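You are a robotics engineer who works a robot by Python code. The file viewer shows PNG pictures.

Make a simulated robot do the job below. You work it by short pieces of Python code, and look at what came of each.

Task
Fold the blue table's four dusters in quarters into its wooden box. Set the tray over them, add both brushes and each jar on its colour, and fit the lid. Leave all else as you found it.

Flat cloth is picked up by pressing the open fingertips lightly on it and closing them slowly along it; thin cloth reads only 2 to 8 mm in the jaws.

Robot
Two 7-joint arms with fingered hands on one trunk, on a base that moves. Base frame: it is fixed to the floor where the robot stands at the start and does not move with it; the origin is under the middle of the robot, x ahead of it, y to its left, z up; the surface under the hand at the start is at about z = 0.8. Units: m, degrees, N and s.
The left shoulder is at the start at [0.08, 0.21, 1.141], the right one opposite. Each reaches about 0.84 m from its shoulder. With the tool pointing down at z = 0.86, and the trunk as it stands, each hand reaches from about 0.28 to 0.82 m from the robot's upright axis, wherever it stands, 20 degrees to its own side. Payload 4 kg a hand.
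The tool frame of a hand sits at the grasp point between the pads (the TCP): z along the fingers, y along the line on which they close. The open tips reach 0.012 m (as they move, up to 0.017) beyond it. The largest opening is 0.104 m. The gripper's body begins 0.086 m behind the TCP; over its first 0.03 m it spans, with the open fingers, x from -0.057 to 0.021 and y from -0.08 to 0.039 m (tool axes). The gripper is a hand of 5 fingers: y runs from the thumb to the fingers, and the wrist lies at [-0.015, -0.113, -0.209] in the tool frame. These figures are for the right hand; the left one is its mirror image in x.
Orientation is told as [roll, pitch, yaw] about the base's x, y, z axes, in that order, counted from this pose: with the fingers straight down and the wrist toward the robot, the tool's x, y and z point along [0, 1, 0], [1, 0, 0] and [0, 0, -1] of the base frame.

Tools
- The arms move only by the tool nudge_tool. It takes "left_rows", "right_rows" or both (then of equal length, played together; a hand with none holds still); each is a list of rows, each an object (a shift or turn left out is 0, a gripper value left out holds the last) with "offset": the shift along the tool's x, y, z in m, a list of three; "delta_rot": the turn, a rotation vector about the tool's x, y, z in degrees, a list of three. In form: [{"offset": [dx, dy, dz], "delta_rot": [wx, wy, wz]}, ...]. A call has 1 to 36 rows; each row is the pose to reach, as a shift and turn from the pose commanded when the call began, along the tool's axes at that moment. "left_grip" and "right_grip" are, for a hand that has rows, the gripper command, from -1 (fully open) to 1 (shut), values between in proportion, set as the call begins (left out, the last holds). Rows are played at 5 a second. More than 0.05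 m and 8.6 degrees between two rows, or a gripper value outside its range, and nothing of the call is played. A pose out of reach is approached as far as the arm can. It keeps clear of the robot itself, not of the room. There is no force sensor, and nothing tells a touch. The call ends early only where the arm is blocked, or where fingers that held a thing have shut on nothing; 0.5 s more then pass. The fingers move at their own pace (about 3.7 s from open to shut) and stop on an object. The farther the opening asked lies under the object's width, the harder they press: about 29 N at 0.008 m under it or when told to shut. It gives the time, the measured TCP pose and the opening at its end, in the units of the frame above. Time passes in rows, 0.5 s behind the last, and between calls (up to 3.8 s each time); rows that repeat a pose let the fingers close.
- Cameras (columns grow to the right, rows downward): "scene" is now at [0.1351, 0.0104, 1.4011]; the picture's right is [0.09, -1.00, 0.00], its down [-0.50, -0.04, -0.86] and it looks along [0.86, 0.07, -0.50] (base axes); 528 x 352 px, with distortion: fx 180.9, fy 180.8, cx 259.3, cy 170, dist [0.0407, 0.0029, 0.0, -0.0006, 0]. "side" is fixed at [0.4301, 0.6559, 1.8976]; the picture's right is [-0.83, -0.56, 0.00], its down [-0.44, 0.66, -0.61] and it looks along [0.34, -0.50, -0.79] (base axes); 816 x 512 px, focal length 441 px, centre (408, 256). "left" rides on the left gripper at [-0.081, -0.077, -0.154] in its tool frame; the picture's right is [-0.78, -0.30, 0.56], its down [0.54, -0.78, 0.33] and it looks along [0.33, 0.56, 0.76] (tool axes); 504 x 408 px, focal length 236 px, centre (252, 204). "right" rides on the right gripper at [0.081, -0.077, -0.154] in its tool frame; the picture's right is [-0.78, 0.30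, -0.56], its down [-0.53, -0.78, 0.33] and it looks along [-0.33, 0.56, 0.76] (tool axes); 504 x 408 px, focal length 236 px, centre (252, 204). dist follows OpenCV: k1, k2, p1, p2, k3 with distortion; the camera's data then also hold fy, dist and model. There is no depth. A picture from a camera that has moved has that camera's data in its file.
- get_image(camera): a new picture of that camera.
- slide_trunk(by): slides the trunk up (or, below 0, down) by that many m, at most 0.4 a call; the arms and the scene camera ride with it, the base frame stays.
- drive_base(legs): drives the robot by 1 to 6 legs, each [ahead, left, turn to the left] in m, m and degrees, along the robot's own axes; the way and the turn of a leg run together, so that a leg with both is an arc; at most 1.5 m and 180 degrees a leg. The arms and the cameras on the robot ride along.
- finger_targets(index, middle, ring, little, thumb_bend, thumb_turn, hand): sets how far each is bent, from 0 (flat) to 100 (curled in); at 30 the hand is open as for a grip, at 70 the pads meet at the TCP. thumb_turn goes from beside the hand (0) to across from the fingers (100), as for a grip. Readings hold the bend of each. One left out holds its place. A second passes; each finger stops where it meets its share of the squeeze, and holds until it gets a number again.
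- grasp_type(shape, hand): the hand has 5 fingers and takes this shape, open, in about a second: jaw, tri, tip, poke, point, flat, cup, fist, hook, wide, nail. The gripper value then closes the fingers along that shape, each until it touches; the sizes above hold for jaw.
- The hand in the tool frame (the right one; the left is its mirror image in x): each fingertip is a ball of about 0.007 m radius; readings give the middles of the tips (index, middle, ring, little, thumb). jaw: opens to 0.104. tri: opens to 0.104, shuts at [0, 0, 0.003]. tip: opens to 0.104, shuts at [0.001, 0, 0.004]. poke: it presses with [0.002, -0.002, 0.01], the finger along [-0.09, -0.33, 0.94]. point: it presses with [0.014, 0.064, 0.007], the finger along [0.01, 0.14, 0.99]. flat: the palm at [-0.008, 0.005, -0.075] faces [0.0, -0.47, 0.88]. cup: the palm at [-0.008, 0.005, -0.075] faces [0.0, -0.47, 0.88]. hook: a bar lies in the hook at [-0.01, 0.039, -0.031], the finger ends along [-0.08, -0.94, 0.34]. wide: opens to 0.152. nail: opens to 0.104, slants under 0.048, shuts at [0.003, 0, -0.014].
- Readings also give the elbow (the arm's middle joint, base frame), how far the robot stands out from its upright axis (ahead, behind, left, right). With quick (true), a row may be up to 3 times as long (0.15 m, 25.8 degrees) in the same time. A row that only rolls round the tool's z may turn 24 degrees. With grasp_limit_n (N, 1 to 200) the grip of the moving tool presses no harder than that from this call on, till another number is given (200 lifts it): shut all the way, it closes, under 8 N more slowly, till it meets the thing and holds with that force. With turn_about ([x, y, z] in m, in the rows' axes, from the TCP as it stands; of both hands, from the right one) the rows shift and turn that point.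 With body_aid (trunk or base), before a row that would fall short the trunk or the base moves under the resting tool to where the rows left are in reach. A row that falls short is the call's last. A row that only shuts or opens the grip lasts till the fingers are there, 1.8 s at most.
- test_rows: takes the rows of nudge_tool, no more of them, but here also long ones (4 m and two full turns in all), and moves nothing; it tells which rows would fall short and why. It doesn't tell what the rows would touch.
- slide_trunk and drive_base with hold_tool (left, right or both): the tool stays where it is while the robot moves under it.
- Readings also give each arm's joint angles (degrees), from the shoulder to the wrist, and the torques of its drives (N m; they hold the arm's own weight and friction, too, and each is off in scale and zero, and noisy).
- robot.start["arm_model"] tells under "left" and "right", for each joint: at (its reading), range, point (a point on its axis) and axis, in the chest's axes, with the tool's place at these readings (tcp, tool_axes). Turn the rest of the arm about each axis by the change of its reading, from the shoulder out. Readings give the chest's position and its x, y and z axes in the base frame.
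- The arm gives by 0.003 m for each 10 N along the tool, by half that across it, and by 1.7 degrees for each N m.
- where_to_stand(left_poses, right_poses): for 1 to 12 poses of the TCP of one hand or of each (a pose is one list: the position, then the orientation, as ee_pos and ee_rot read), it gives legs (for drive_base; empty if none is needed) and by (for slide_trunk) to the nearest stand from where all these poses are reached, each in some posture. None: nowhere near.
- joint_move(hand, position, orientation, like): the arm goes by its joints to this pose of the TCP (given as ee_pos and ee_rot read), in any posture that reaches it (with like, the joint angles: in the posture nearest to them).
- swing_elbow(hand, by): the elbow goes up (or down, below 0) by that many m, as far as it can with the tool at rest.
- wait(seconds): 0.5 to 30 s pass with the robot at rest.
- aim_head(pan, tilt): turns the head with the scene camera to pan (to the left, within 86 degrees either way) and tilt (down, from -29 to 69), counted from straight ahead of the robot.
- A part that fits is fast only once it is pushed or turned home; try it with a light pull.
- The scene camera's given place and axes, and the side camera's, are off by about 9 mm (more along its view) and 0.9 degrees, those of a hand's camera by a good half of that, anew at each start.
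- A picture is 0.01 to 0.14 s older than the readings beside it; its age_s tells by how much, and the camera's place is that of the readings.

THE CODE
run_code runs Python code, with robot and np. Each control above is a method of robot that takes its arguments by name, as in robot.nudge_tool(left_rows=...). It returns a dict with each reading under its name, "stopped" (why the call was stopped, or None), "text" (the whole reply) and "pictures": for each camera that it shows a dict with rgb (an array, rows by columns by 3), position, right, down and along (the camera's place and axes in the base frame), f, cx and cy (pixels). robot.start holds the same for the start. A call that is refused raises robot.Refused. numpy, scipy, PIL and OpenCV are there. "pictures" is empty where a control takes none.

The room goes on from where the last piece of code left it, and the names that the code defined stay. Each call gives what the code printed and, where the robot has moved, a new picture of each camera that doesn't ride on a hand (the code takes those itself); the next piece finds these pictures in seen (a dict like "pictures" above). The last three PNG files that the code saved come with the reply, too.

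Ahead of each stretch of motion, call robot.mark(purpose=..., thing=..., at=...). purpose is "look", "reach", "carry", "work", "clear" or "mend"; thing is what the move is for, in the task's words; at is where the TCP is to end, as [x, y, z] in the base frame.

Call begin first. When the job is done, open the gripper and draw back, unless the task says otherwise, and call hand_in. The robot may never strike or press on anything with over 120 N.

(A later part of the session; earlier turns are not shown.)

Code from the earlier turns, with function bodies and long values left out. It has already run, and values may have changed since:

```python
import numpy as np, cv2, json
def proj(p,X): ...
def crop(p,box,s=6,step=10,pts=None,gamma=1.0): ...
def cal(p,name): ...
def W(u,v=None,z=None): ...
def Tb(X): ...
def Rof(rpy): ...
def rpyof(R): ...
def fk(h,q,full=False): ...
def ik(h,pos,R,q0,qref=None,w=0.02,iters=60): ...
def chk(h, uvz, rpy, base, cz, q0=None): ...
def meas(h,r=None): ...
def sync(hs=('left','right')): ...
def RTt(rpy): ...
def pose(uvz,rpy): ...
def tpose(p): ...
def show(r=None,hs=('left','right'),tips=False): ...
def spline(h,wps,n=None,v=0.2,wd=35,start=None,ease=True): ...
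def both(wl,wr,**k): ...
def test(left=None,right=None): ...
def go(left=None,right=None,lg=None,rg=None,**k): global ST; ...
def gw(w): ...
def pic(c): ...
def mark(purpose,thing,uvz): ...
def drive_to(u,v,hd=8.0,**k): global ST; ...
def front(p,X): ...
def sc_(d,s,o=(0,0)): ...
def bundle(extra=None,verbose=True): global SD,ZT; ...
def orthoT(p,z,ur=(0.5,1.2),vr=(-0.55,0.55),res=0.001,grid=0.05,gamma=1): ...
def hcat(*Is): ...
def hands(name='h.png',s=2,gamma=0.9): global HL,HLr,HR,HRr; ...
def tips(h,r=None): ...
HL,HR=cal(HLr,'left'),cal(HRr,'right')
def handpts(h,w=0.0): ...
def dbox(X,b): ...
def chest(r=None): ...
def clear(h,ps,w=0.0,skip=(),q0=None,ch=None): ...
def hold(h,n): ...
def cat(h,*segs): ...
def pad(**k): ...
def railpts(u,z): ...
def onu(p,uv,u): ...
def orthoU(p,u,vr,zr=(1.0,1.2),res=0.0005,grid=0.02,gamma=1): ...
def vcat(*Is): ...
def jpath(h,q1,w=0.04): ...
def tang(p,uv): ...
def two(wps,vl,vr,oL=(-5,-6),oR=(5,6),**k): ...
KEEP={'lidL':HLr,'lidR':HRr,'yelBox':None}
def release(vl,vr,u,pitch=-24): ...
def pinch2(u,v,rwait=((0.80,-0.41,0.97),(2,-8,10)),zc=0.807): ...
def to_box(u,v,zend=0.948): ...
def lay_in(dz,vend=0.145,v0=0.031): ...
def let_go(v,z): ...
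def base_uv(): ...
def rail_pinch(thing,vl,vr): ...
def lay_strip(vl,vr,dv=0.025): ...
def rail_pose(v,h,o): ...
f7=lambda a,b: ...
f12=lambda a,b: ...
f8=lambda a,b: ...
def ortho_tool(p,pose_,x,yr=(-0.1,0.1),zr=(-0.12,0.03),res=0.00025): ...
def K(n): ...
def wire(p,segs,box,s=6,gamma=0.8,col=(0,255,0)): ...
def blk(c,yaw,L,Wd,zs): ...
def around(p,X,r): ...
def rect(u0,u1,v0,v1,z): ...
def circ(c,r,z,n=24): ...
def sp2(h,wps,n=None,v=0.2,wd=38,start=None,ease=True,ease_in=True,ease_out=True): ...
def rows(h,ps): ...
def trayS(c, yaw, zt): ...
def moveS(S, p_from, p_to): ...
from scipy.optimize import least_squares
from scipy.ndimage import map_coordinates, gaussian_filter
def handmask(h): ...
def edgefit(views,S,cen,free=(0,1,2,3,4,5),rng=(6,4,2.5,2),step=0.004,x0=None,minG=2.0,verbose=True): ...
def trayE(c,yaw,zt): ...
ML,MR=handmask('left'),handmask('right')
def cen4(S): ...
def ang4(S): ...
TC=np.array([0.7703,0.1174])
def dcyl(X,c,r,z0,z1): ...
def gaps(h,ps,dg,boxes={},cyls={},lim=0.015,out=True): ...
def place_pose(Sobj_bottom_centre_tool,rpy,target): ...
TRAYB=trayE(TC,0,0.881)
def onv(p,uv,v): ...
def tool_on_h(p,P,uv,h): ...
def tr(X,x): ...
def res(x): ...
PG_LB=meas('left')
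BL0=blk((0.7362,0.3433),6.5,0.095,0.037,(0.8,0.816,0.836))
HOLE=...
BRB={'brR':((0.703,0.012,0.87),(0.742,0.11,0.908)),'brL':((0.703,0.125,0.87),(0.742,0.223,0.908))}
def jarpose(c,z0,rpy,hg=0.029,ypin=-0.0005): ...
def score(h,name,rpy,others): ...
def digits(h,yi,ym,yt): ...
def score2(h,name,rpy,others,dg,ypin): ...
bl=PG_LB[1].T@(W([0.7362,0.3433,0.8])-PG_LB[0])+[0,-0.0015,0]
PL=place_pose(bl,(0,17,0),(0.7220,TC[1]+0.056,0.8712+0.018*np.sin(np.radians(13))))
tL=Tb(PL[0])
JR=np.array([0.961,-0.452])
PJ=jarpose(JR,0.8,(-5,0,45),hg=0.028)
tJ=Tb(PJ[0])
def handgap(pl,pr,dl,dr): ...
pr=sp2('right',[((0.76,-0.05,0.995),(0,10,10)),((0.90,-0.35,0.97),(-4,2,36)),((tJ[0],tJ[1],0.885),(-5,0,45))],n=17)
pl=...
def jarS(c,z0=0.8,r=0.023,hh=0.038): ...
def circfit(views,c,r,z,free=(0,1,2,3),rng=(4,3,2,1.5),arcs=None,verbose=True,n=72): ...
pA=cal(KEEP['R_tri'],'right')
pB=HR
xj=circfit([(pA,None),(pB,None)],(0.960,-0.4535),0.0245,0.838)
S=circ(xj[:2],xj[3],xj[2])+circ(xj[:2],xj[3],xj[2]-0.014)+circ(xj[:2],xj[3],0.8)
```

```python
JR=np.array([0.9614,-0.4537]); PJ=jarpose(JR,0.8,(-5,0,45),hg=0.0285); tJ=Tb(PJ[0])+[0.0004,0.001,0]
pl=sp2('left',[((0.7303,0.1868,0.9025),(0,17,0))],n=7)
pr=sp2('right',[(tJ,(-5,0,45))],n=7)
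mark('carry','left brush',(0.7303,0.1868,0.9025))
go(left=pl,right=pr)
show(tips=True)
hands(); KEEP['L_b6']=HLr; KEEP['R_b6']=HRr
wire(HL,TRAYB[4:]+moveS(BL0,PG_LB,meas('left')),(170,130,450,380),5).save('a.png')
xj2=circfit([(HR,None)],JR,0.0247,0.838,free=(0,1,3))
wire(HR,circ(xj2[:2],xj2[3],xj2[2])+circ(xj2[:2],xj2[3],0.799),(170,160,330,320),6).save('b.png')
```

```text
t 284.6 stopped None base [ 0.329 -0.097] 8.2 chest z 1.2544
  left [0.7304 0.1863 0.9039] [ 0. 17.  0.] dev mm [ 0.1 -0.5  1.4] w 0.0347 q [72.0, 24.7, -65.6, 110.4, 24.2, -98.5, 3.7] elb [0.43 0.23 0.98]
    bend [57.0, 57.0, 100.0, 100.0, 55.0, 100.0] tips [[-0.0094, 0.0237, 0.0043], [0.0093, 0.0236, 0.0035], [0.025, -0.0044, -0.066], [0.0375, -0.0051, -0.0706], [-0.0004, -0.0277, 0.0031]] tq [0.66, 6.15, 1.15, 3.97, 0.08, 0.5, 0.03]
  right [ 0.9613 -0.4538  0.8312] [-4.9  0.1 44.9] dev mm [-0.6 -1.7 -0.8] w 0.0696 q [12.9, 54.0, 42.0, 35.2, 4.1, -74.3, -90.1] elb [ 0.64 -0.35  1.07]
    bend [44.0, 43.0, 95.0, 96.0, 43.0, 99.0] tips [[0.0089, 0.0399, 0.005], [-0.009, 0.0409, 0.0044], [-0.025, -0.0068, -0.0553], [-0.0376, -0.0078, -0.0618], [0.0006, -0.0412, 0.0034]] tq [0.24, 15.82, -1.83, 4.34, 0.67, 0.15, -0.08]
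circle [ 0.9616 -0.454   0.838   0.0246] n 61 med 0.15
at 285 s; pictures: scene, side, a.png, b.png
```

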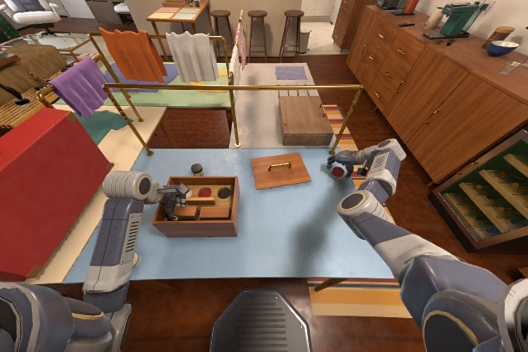

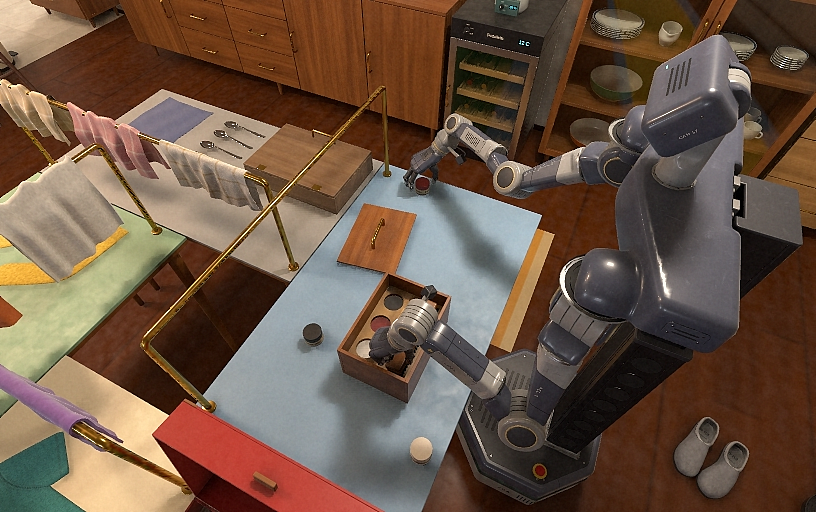

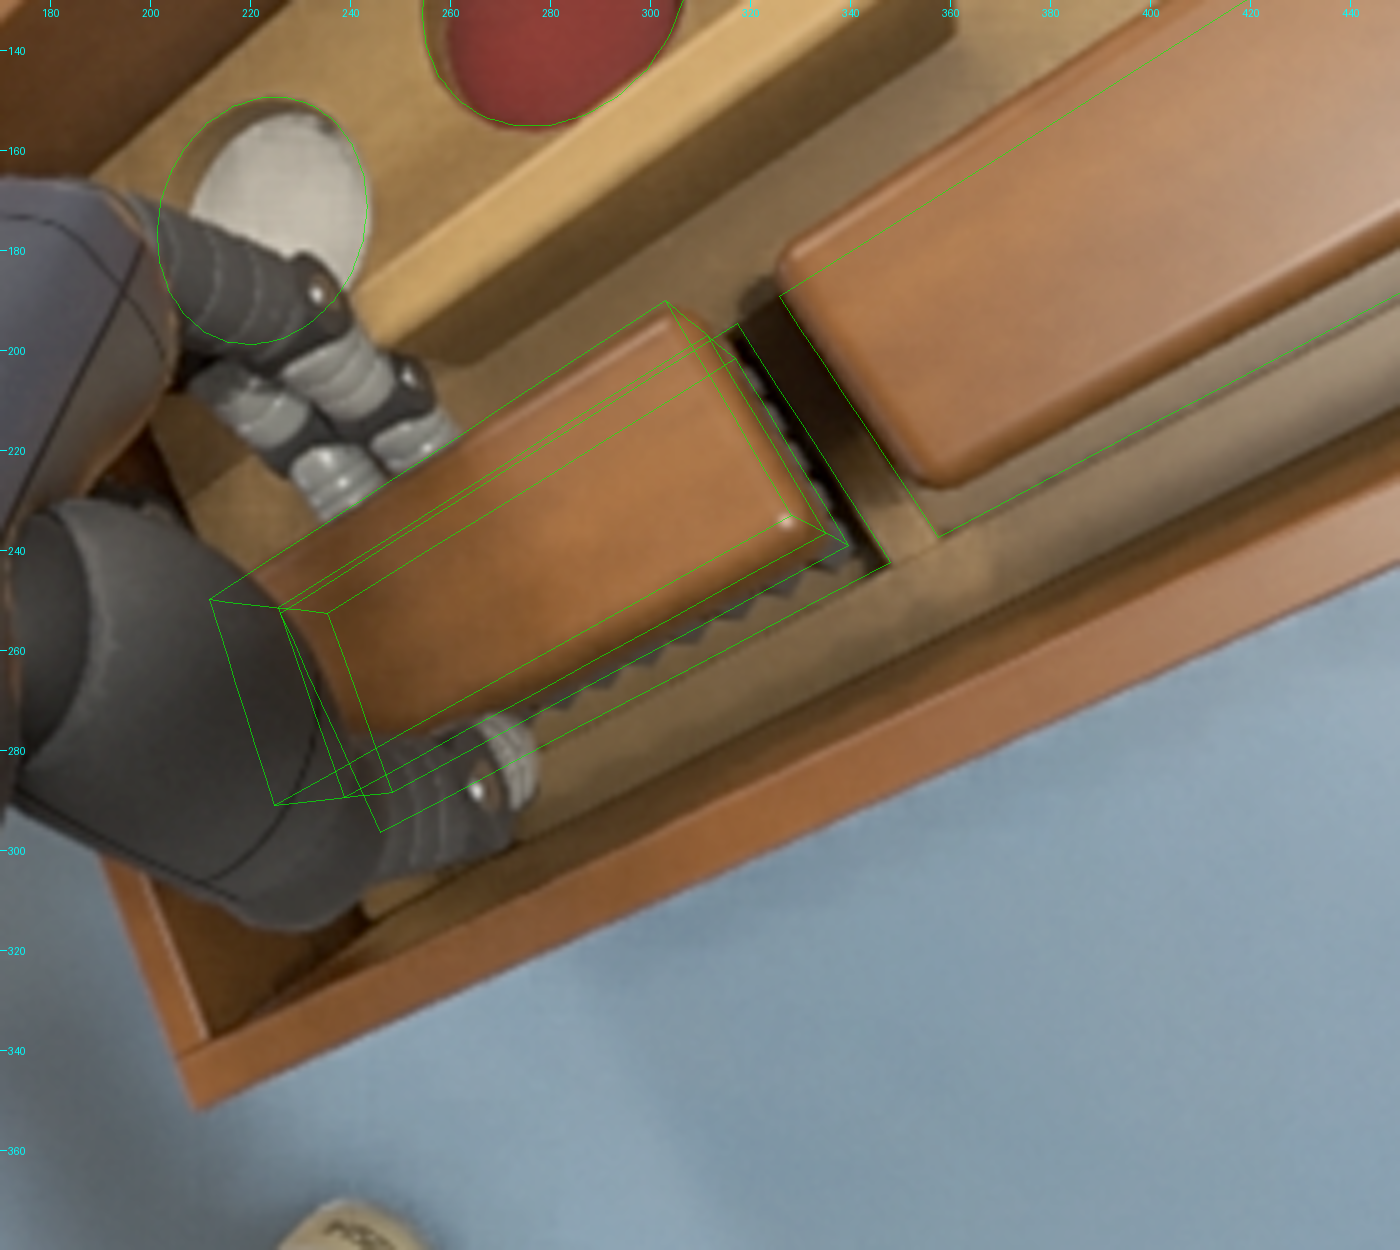

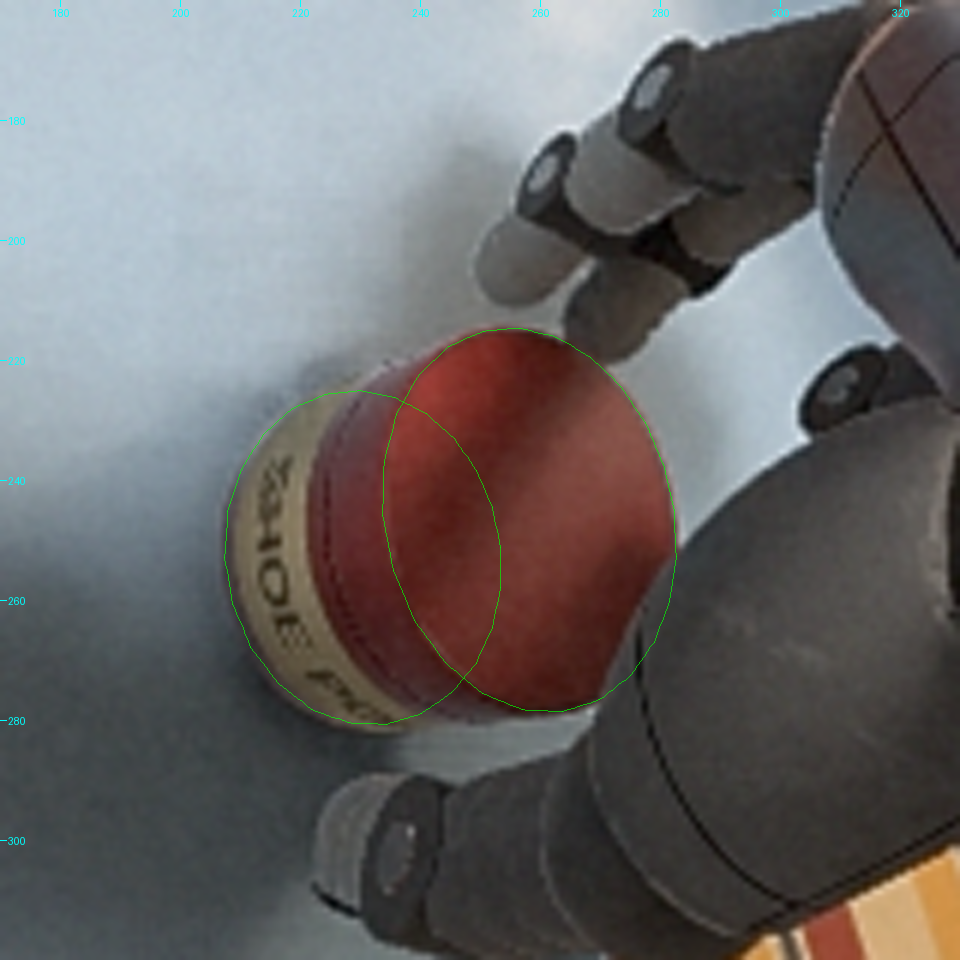

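```python
pl=[pose((0.7303,0.1868,0.9035),(0,17,0)),pose((0.7303,0.1868,0.905),(0,17,0)),pose((0.7303,0.187,0.907),(0,17,0))]
pl+=sp2('left',[((0.7303,0.188,0.925),(0,17,0)),((0.730,0.195,0.965),(0,14,-2))],start=pl[-1],n=6,ease_out=False)
mark('clear','left brush',(0.730,0.195,0.965))
go(left=pl,right=hold('right',len(pl)),lg=gw(0.046),rg=1,grasp_limit_n=10)
show(tips=True)
hands(); KEEP['L_b7']=HLr; KEEP['R_b7']=HRr
wire(HL,TRAYB[4:]+blk((TC[0]-0.048,TC[1]+0.056),0,0.095,0.037,(0.871,0.907)),(170,100,470,380),4,0.7).save('a.png')
xj3=circfit([(HR,None)],JR,0.0246,0.838,free=(0,1,3))
PG_RJ=meas('right')
wire(HR,circ(xj3[:2],xj3[3],xj3[2])+circ(xj3[:2],xj3[3],0.799),(170,160,330,320),6).save('b.png')
print('white jar'); 
for n in('L_b4','L_b1'):
    p=cal(KEEP[n],'left'); print(proj(p,W([0.601,0.337,0.838])))
SD=cal(seen['side'],'side'); SC=cal(seen['scene'],'scene')
xw=circfit([(cal(KEEP['L_b4'],'left'),None),(SD,None)],(0.601,0.337),0.0246,0.838,free=(0,1),rng=(6,4,3,2))
xk=circfit([(cal(KEEP['L232'],'left'),None),(cal(KEEP['L_a'],'left'),ML)],(0.983,0.197),0.0246,0.838,free=(0,1),rng=(4,3,2))
hcat(wire(cal(KEEP['L_b4'],'left'),jarS(xw[:2],0.799,0.0246,0.039),(320,328,400,408),6),wire(cal(KEEP['L232'],'left'),jarS(xk[:2],0.799,0.0246,0.039),(180,310,260,390),6),wire(SD,jarS(xw[:2],0.799,0.0246,0.039),around(SD,(0.6,0.337,0.82),20),12),wire(SD,jarS(xk[:2],0.799,0.0246,0.039),around(SD,(0.983,0.197,0.82),20),12)).save('c.png')
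```

```text
t 286.9 stopped None base [ 0.329 -0.097] 8.2 chest z 1.2533
  left [0.73   0.195  0.9646] [ 0.1 13.8 -1.8] dev mm [ 0.  -0.  -0.4] w 0.0455 q [68.9, 33.2, -58.9, 116.2, 33.2, -105.4, 6.7] elb [0.45 0.26 1.  ]
    bend [52.0, 52.0, 95.0, 97.0, 52.0, 100.0] tips [[-0.0077, 0.0294, 0.0045], [0.0093, 0.0303, 0.0037], [0.0251, -0.0085, -0.0556], [0.036, -0.0079, -0.0631], [-0.0002, -0.0312, 0.0024]] tq [1.43, 8.39, 2.21, 4.12, -0.08, 0.72, 0.06]
  right [ 0.9617 -0.4534  0.8313] [-4.9  0.2 44.9] dev mm [-0.3 -1.3 -0.7] w 0.0409 q [12.8, 53.9, 42.0, 35.6, 4.1, -74.5, -90.0] elb [ 0.64 -0.35  1.06]
    bend [55.0, 56.0, 100.0, 100.0, 52.0, 100.0] tips [[0.0096, 0.026, 0.0038], [-0.0089, 0.0248, 0.0043], [-0.0249, -0.0083, -0.0639], [-0.0359, -0.0078, -0.0683], [0.0, -0.0329, 0.0026]] tq [0.23, 15.78, -1.68, 4.36, 0.72, 0.13, -0.08]
circle [ 0.9604 -0.4546  0.838   0.0245] n 60 med 0.27
white jar
[[357.60000011 376.07071181]]
[[364.55583704 423.03966454]]
circle [0.6002 0.3356 0.838  0.0246] n 131 med 0.25
circle [0.9814 0.1968 0.838  0.0246] n 102 med 0.13
at 287 s; pictures: scene, side, a.png, b.png, c.png
```

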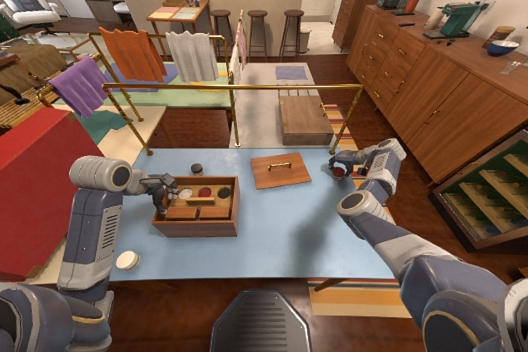

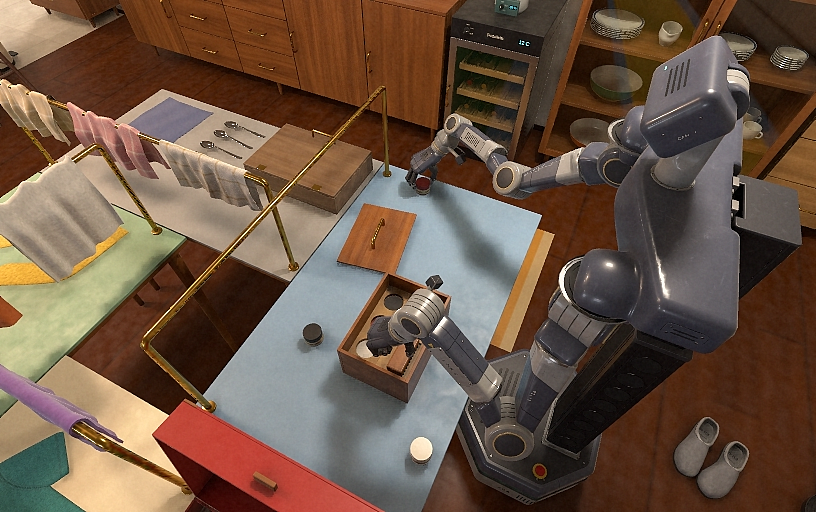

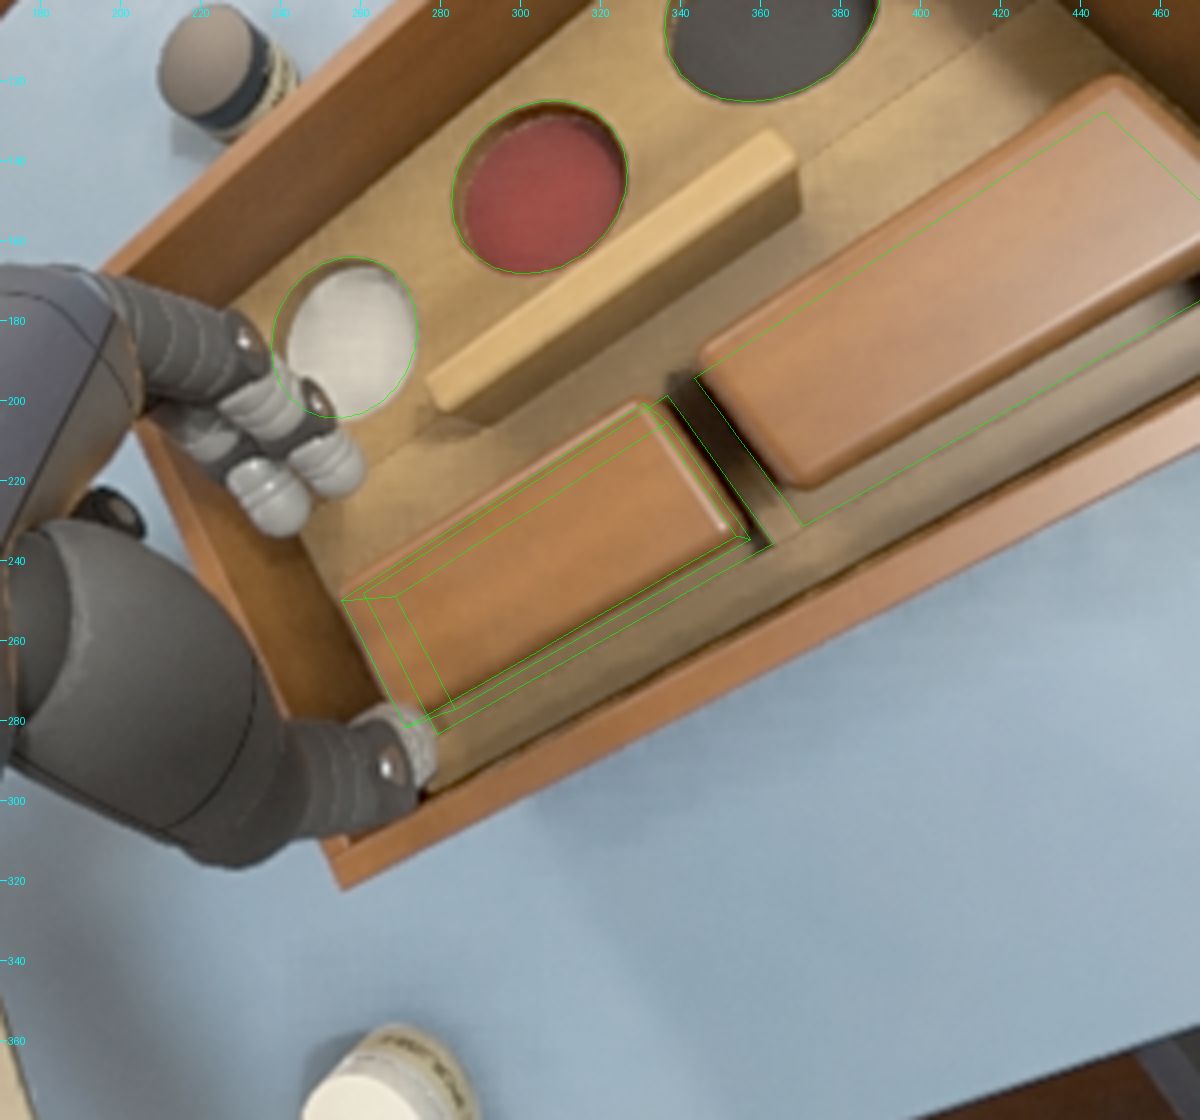

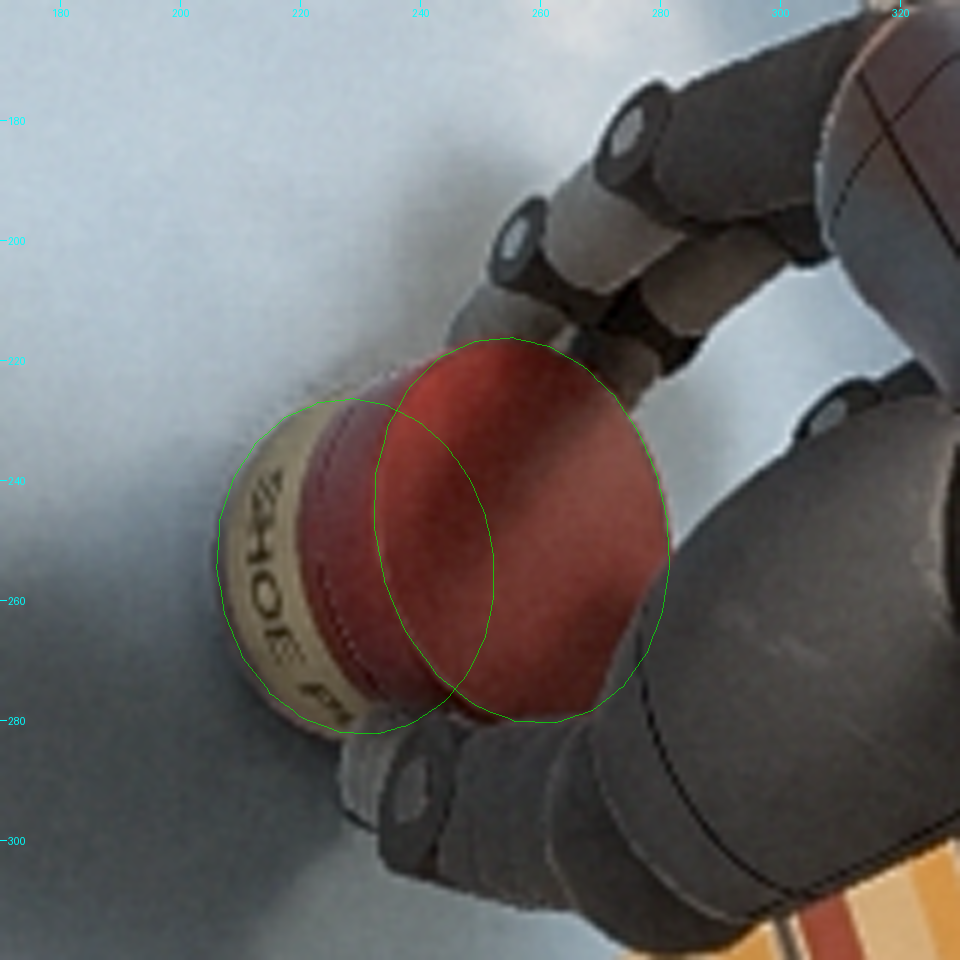

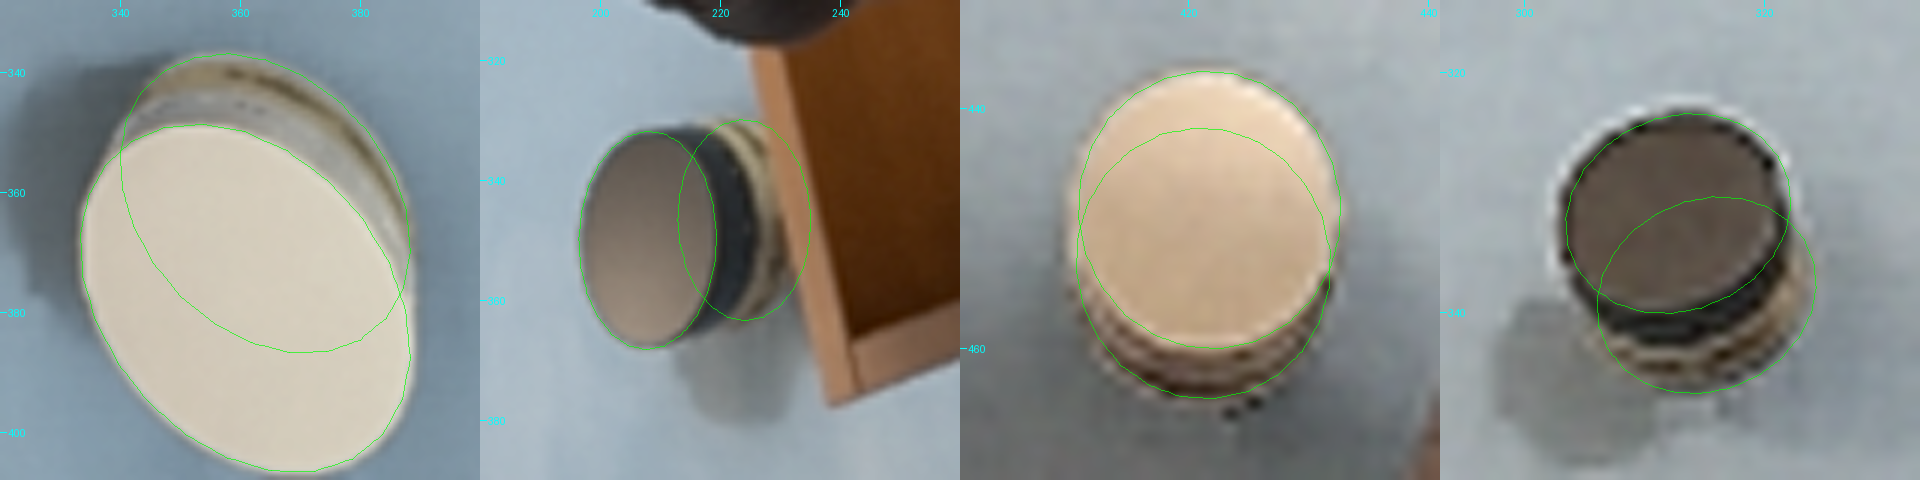

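```python
HOLE={'black':np.array([0.8168,0.0436]),'red':np.array([0.8168,0.1175]),'white':np.array([0.8168,0.1914])}
jb=PG_RJ[1].T@(W([xj3[0],xj3[1],0.799])-PG_RJ[0]); print('jar bottom in tool',jb.round(4))
for yaw in(75,80,85,90):
    Pq=place_pose(jb,(-5,0,yaw),(*HOLE['red'],0.8705)); print(yaw,Tb(Pq[0]).round(4),gaps('right',[(Pq[0]+[0,0,dz],Pq[1]) for dz in(0,.01,.02,.03)],(0.034,0.034,-0.0345),BRB))
Pq=place_pose(jb,(-5,0,86),(*HOLE['red'],0.8705)); tq=Tb(Pq[0])
pr=sp2('right',[((0.955,-0.435,0.90),(-5,0,48)),((0.885,-0.17,0.985),(-5,0,68)),((tq[0]+0.005,tq[1]-0.035,0.983),(-5,0,84)),((tq[0],tq[1],0.96),(-5,0,86)),((tq[0],tq[1],0.925),(-5,0,86))],v=0.22)
JW=np.array([0.6002,0.3356]); rW=(18,-2,-25)
PW=jarpose(JW,0.8,rW,hg=0.0285); tW=Tb(PW[0])
pl=sp2('left',[((0.69,0.26,0.985),(5,8,-10)),((0.615,0.325,0.95),(15,0,-22)),((tW[0],tW[1],0.885),rW)],n=len(pr)-6)
pp=pad(left=pl,right=pr); r=test(**pp)
print(len(pr),handgap(pp['left'],pp['right'],(0.04,0.04,-0.04),(0.026,0.026,-0.033)),gaps('left',pl,(0.04,0.04,-0.04)),'|',gaps('right',pr,(0.026,0.026,-0.033),BRB))
clear('left',pl,0.07); clear('right',pr[:-4],0.05)
for q in pr: print(Tb(q[0]+q[1]@jb).round(3),end=' ')
```

```text
jar bottom in tool [ 0.0029 -0.0016  0.0322]
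75 [0.8173 0.119  0.9028] far 9.4(ring), traytop 9.7(index)
80 [0.8171 0.1191 0.9028] far 10.2(ring), traytop 9.7(index)
85 [0.817  0.1191 0.9028] far 11.2(ring), traytop 9.7(index)
90 [0.8169 0.1191 0.9028] far 12.4(ring), traytop 9.7(index)
every row is in reach
left fingertips at the last pose, as now bent (base frame): [[0.575, 0.4, 0.879], [0.579, 0.415, 0.884], [0.54, 0.424, 0.945], [0.542, 0.432, 0.955], [0.519, 0.424, 0.88]]
right fingertips at the last pose, as now bent (base frame): [[0.782, 0.256, 0.92], [0.8, 0.256, 0.921], [0.813, 0.224, 0.989], [0.823, 0.225, 0.995], [0.795, 0.198, 0.922]]
19 0.204  | 
left ikerr 0.000 q [76.0, -3.0, -1.0, 114.0, 42.0, -99.0, -94.0] {'boxL': (0.025, 0, [0.028, 0.042, -0.001])}
right ikerr 0.000 q [-41.0, 49.0, 19.0, 69.0, 13.0, -91.0, -54.0] {}
[ 0.959 -0.45   0.821] [ 0.957 -0.444  0.85 ] [ 0.952 -0.431  0.874] [ 0.945 -0.407  0.893] [ 0.936 -0.374  0.911] [ 0.925 -0.334  0.926] [ 0.914 -0.289  0.938] [ 0.902 -0.244  0.947] [ 0.891 -0.199  0.952] [ 0.881 -0.159  0.953] [ 0.871 -0.119  0.953] [ 0.86  -0.078  0.953] [ 0.849 -0.037  0.952] [0.838 0.003 0.952] [0.829 0.043 0.951] [0.822 0.08  0.951] [0.817 0.115 0.934] [0.817 0.117 0.912] [0.817 0.117 0.893]
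at 287 s; pictures: scene, side
```

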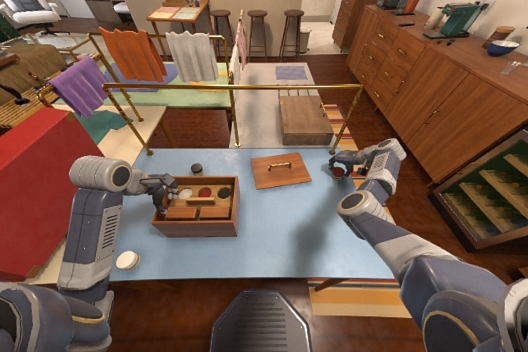

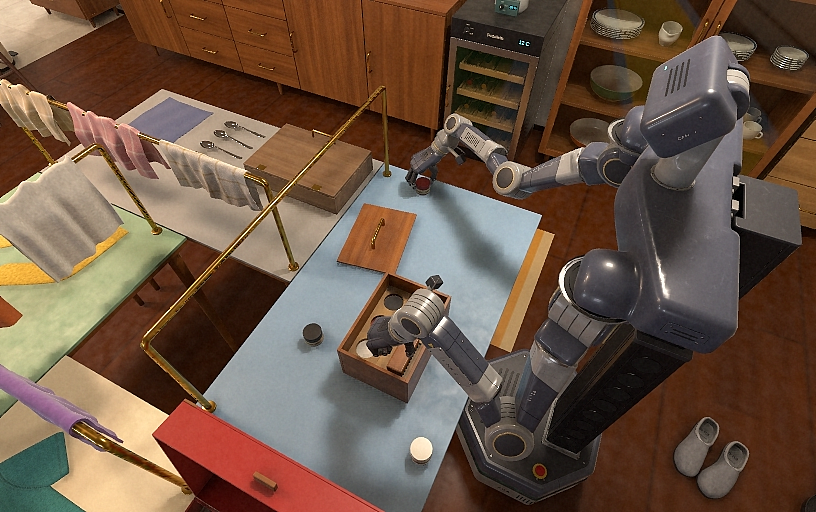

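```python
pr=sp2('right',[((0.955,-0.435,0.90),(-5,0,48)),((0.885,-0.17,0.985),(-5,0,68)),((tq[0]+0.005,tq[1]-0.035,0.983),(-5,0,84)),((tq[0],tq[1],0.96),(-5,0,86))],n=20,ease_out=False)
pr+=sp2('right',[((tq[0],tq[1],0.925),(-5,0,86))],n=4,start=pr[-1],ease_in=False)
pl=sp2('left',[((0.69,0.26,0.985),(5,8,-10)),((0.615,0.325,0.95),(15,0,-22)),((tW[0],tW[1],0.885),rW)],n=len(pr))
print(handgap(pl,pr,(0.04,0.04,-0.04),(0.026,0.026,-0.033)))
mark('carry','red jar',tuple(tq))
go(left=pl,right=pr,lg=gw(0.07))
show(tips=True)
hands(); KEEP['L_j1']=HLr; KEEP['R_j1']=HRr
J0=circ(xj3[:2],xj3[3],xj3[2])+circ(xj3[:2],xj3[3],0.799)
HS=sum([circ(c,0.0262,0.881) for c in HOLE.values()],[])
wire(HR,HS+moveS(J0,PG_RJ,meas('right')),(130,130,340,390),6,0.7).save('a.png')
wire(HL,jarS(JW,0.799,0.0246,0.039),(200,170,380,350),5).save('b.png')
```

```text
0.198
t 292.8 stopped None base [ 0.329 -0.097] 8.2 chest z 1.2541
  left [0.6002 0.3345 0.884 ] [ 17.7  -1.9 -24.8] dev mm [ 0.1  0.1 -1. ] w 0.0717 q [90.6, -3.3, -14.9, 114.8, 41.2, -99.2, -94.9] elb [0.4  0.07 0.96]
    bend [43.0, 43.0, 95.0, 96.0, 43.0, 99.0] tips [[-0.0089, 0.0422, 0.0045], [0.009, 0.0414, 0.0037], [0.0252, -0.0071, -0.0549], [0.0362, -0.0081, -0.062], [0.0007, -0.0426, 0.0031]] tq [1.43, 4.15, 0.18, 5.63, 0.79, 0.48, 0.06]
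  right [0.8171 0.118  0.9248] [-4.8 -0.1 85.9] dev mm [ 0.1 -1.1 -0.2] w 0.0403 q [-52.1, 52.8, 31.2, 53.9, 4.6, -77.9, -60.7] elb [ 0.54 -0.12  1.06]
    bend [55.0, 56.0, 100.0, 100.0, 52.0, 100.0] tips [[0.0096, 0.026, 0.0038], [-0.0089, 0.0248, 0.0043], [-0.0257, -0.004, -0.0661], [-0.0373, -0.0053, -0.0711], [-0.0011, -0.0337, 0.0037]] tq [0.49, 15.26, -2.09, 5.45, 0.69, 0.48, -0.08]
at 293 s; pictures: scene, side, a.png, b.png
```

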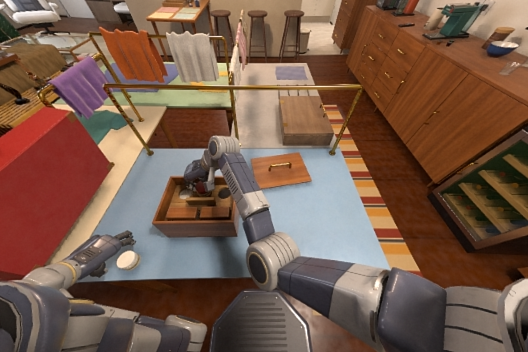

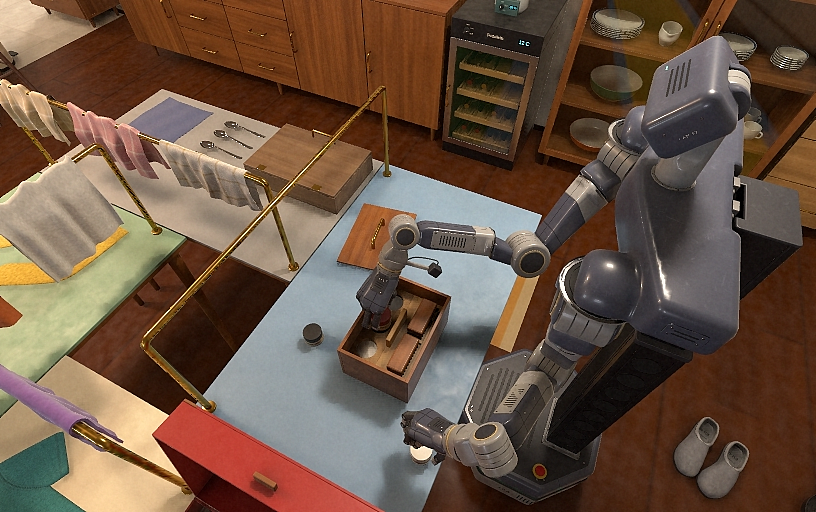

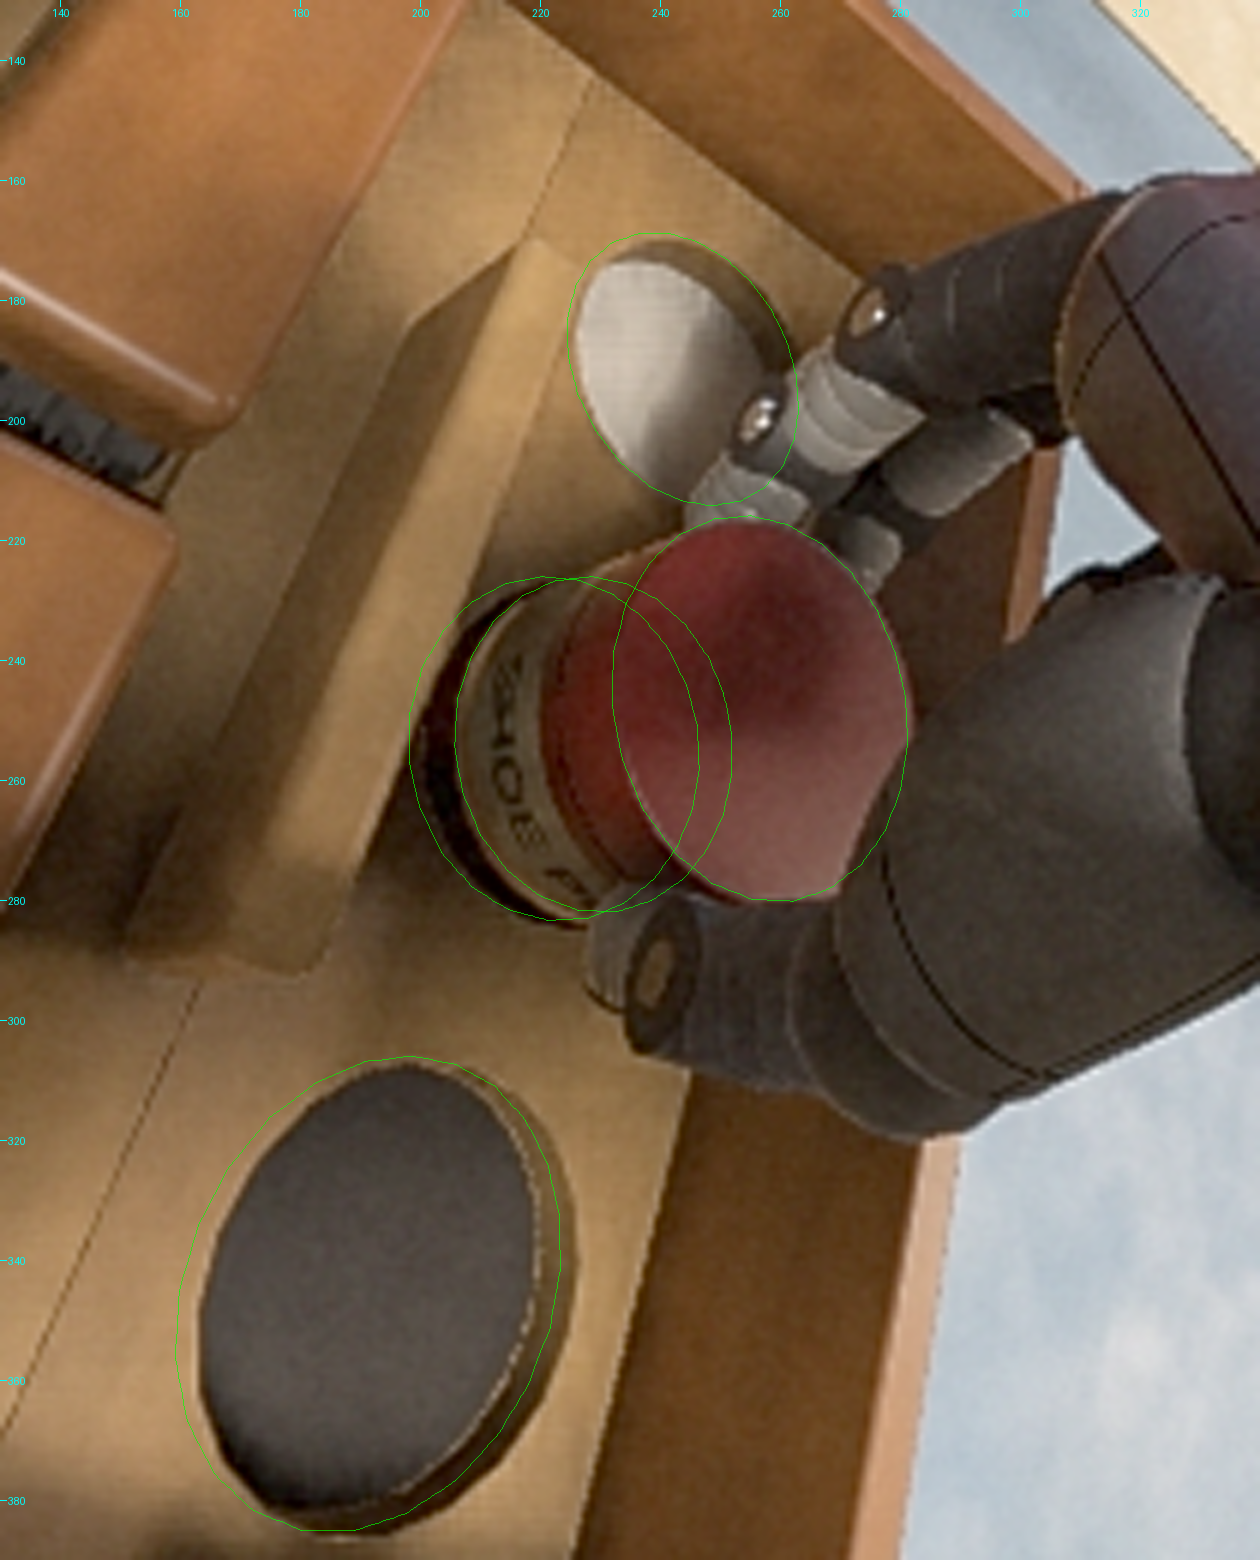

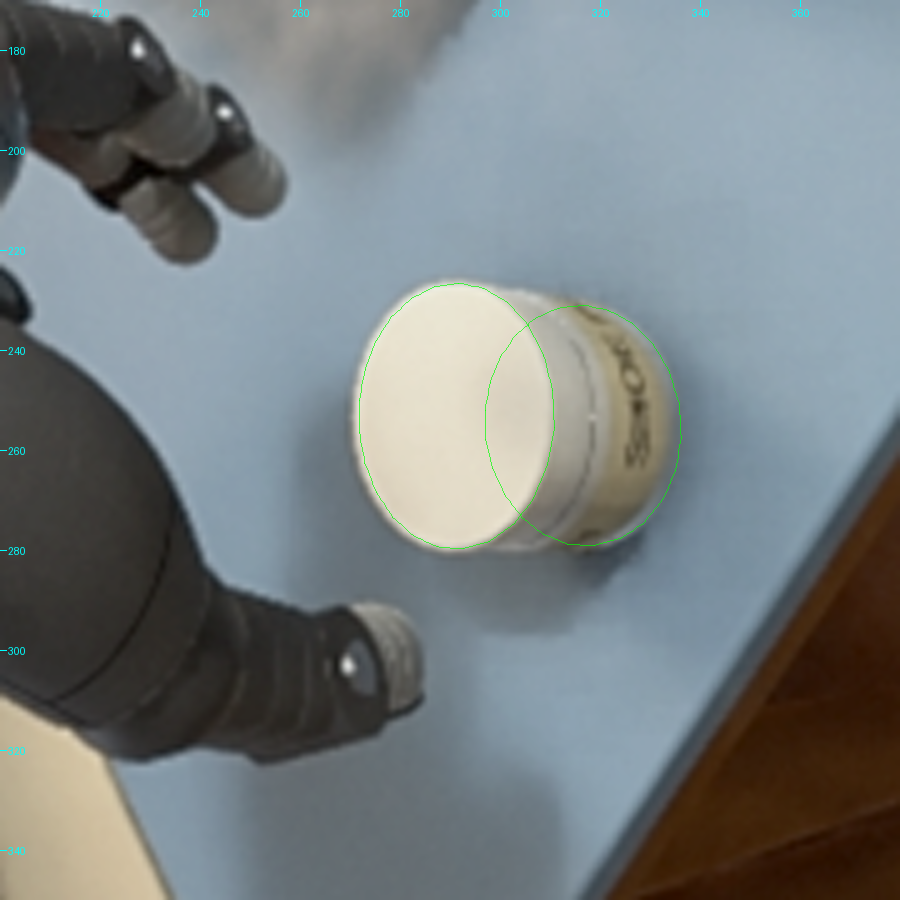

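```python
mh=np.zeros((408,504),bool); cv2.fillPoly(mh.view(np.uint8),[np.array([(243,205),(262,183),(300,160),(504,160),(504,408),(330,408),(228,300),(205,280),(205,226),(243,220)],np.int32)],1)
for nm in('black','white'):
    circfit([(HR,mh)],HOLE[nm]+[0.0015,0],0.0262,0.881,free=(0,1,3),rng=(2.5,2,1.5))
HS2=sum([circ(c+[0.0012,0],0.0262,0.881) for c in HOLE.values()],[])
xh,HSf=edgefit([(HR,mh,list(range(0,24))+list(range(48,72)))],HS2,(0.818,0.1175,0.881),free=(0,1,2,5),rng=(2.5,2,1.5))
print('red hole',np.mean([s[0] for s in HSf[24:48]],0).round(4))
Jn=moveS(J0,PG_RJ,meas('right')); ctop=np.mean([s[0] for s in Jn[:24]],0); cbot=np.mean([s[0] for s in Jn[24:]],0); print('jar top',ctop.round(4),'bottom',cbot.round(4))
xt=circfit([(HR,None)],ctop[:2],0.0245,ctop[2],free=(0,1),rng=(2,1.5))
pg=cal(KEEP['R_b7'],'right')
hcat(crop(pg,(195,205,290,295),9,20,gamma=0.6),wire(HR,HSf,(195,205,290,295),9,0.55)).save('a.png')
```

```text
circle [0.8198 0.0436 0.881  0.0263] n 71 med 0.13
circle [0.8194 0.1912 0.881  0.0263] n 43 med 0.11
fit [ 1.3  -0.17  0.18  0.    0.    0.27] n 39 med 0.28 sd [0.22 0.17 0.36 0.14]
red hole [0.8193 0.1173 0.8812]
jar top [0.8168 0.1163 0.9315] bottom [0.8168 0.1165 0.8925]
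circle [0.8173 0.116  0.9315 0.0245] n 62 med 0.41
at 293 s; pictures: a.png
```

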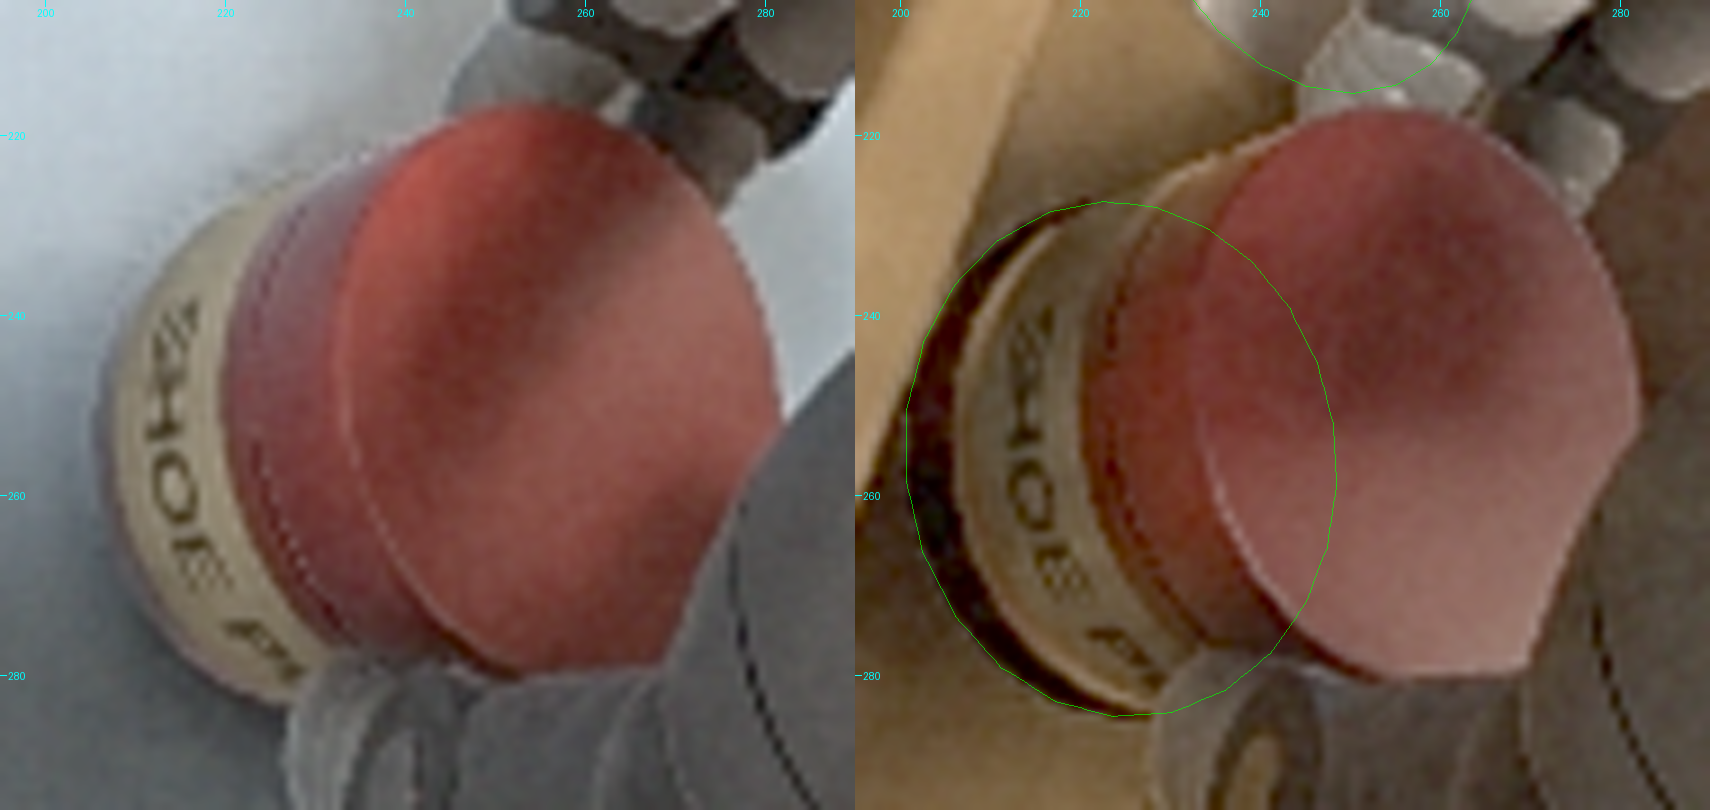

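```python
tq2=np.array([tq[0]+0.0022,tq[1]+0.0012,0.0])
pr=[pose((tq2[0],tq2[1],z),(-5,0,86)) for z in(0.921,0.917,0.9135,0.9095)]
mark('carry','red jar',(tq2[0],tq2[1],0.9025))
go(right=pr)
show(hs=('right',),tips=True)
if abs(Tb(meas('right')[0])[2]-0.9095)<0.0013:
    go(right=[pose((tq2[0],tq2[1],z),(-5,0,86)) for z in(0.906,0.9025)])
    show(hs=('right',),tips=True)
hands(); KEEP['R_j2']=HRr
wire(HR,HSf,(150,150,330,390),6,0.6).save('a.png')
```

```text
t 293.9 stopped None base [ 0.329 -0.097] 8.2 chest z 1.2541
  right [0.82   0.1199 0.9098] [-4.8 -0.1 85.9] dev mm [ 0.8 -0.4  0.3] w 0.0403 q [-51.5, 52.5, 31.2, 51.3, 5.1, -75.3, -61.6] elb [ 0.54 -0.12  1.06]
    bend [55.0, 56.0, 100.0, 100.0, 52.0, 100.0] tips [[0.0096, 0.026, 0.0038], [-0.0089, 0.0248, 0.0043], [-0.0257, -0.004, -0.0661], [-0.0373, -0.0053, -0.0711], [0.0003, -0.0331, 0.0031]] tq [0.36, 15.34, -2.01, 5.29, 0.69, 0.57, -0.08]
t 294.6 stopped None base [ 0.329 -0.097] 8.2 chest z 1.2542
  right [0.8193 0.1199 0.9042] [-4.9 -0.1 85.8] dev mm [ 0.1 -0.3  1.7] w 0.0403 q [-51.5, 52.1, 31.2, 50.8, 5.3, -74.4, -61.9] elb [ 0.54 -0.12  1.06]
    bend [55.0, 56.0, 100.0, 100.0, 52.0, 100.0] tips [[0.0096, 0.026, 0.0038], [-0.0089, 0.0248, 0.0043], [-0.0257, -0.004, -0.0661], [-0.0373, -0.0053, -0.0711], [0.0003, -0.0331, 0.0031]] tq [0.31, 13.66, -2.0, 4.06, 0.44, 0.45, -0.12]
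at 295 s; pictures: scene, side, a.png
```

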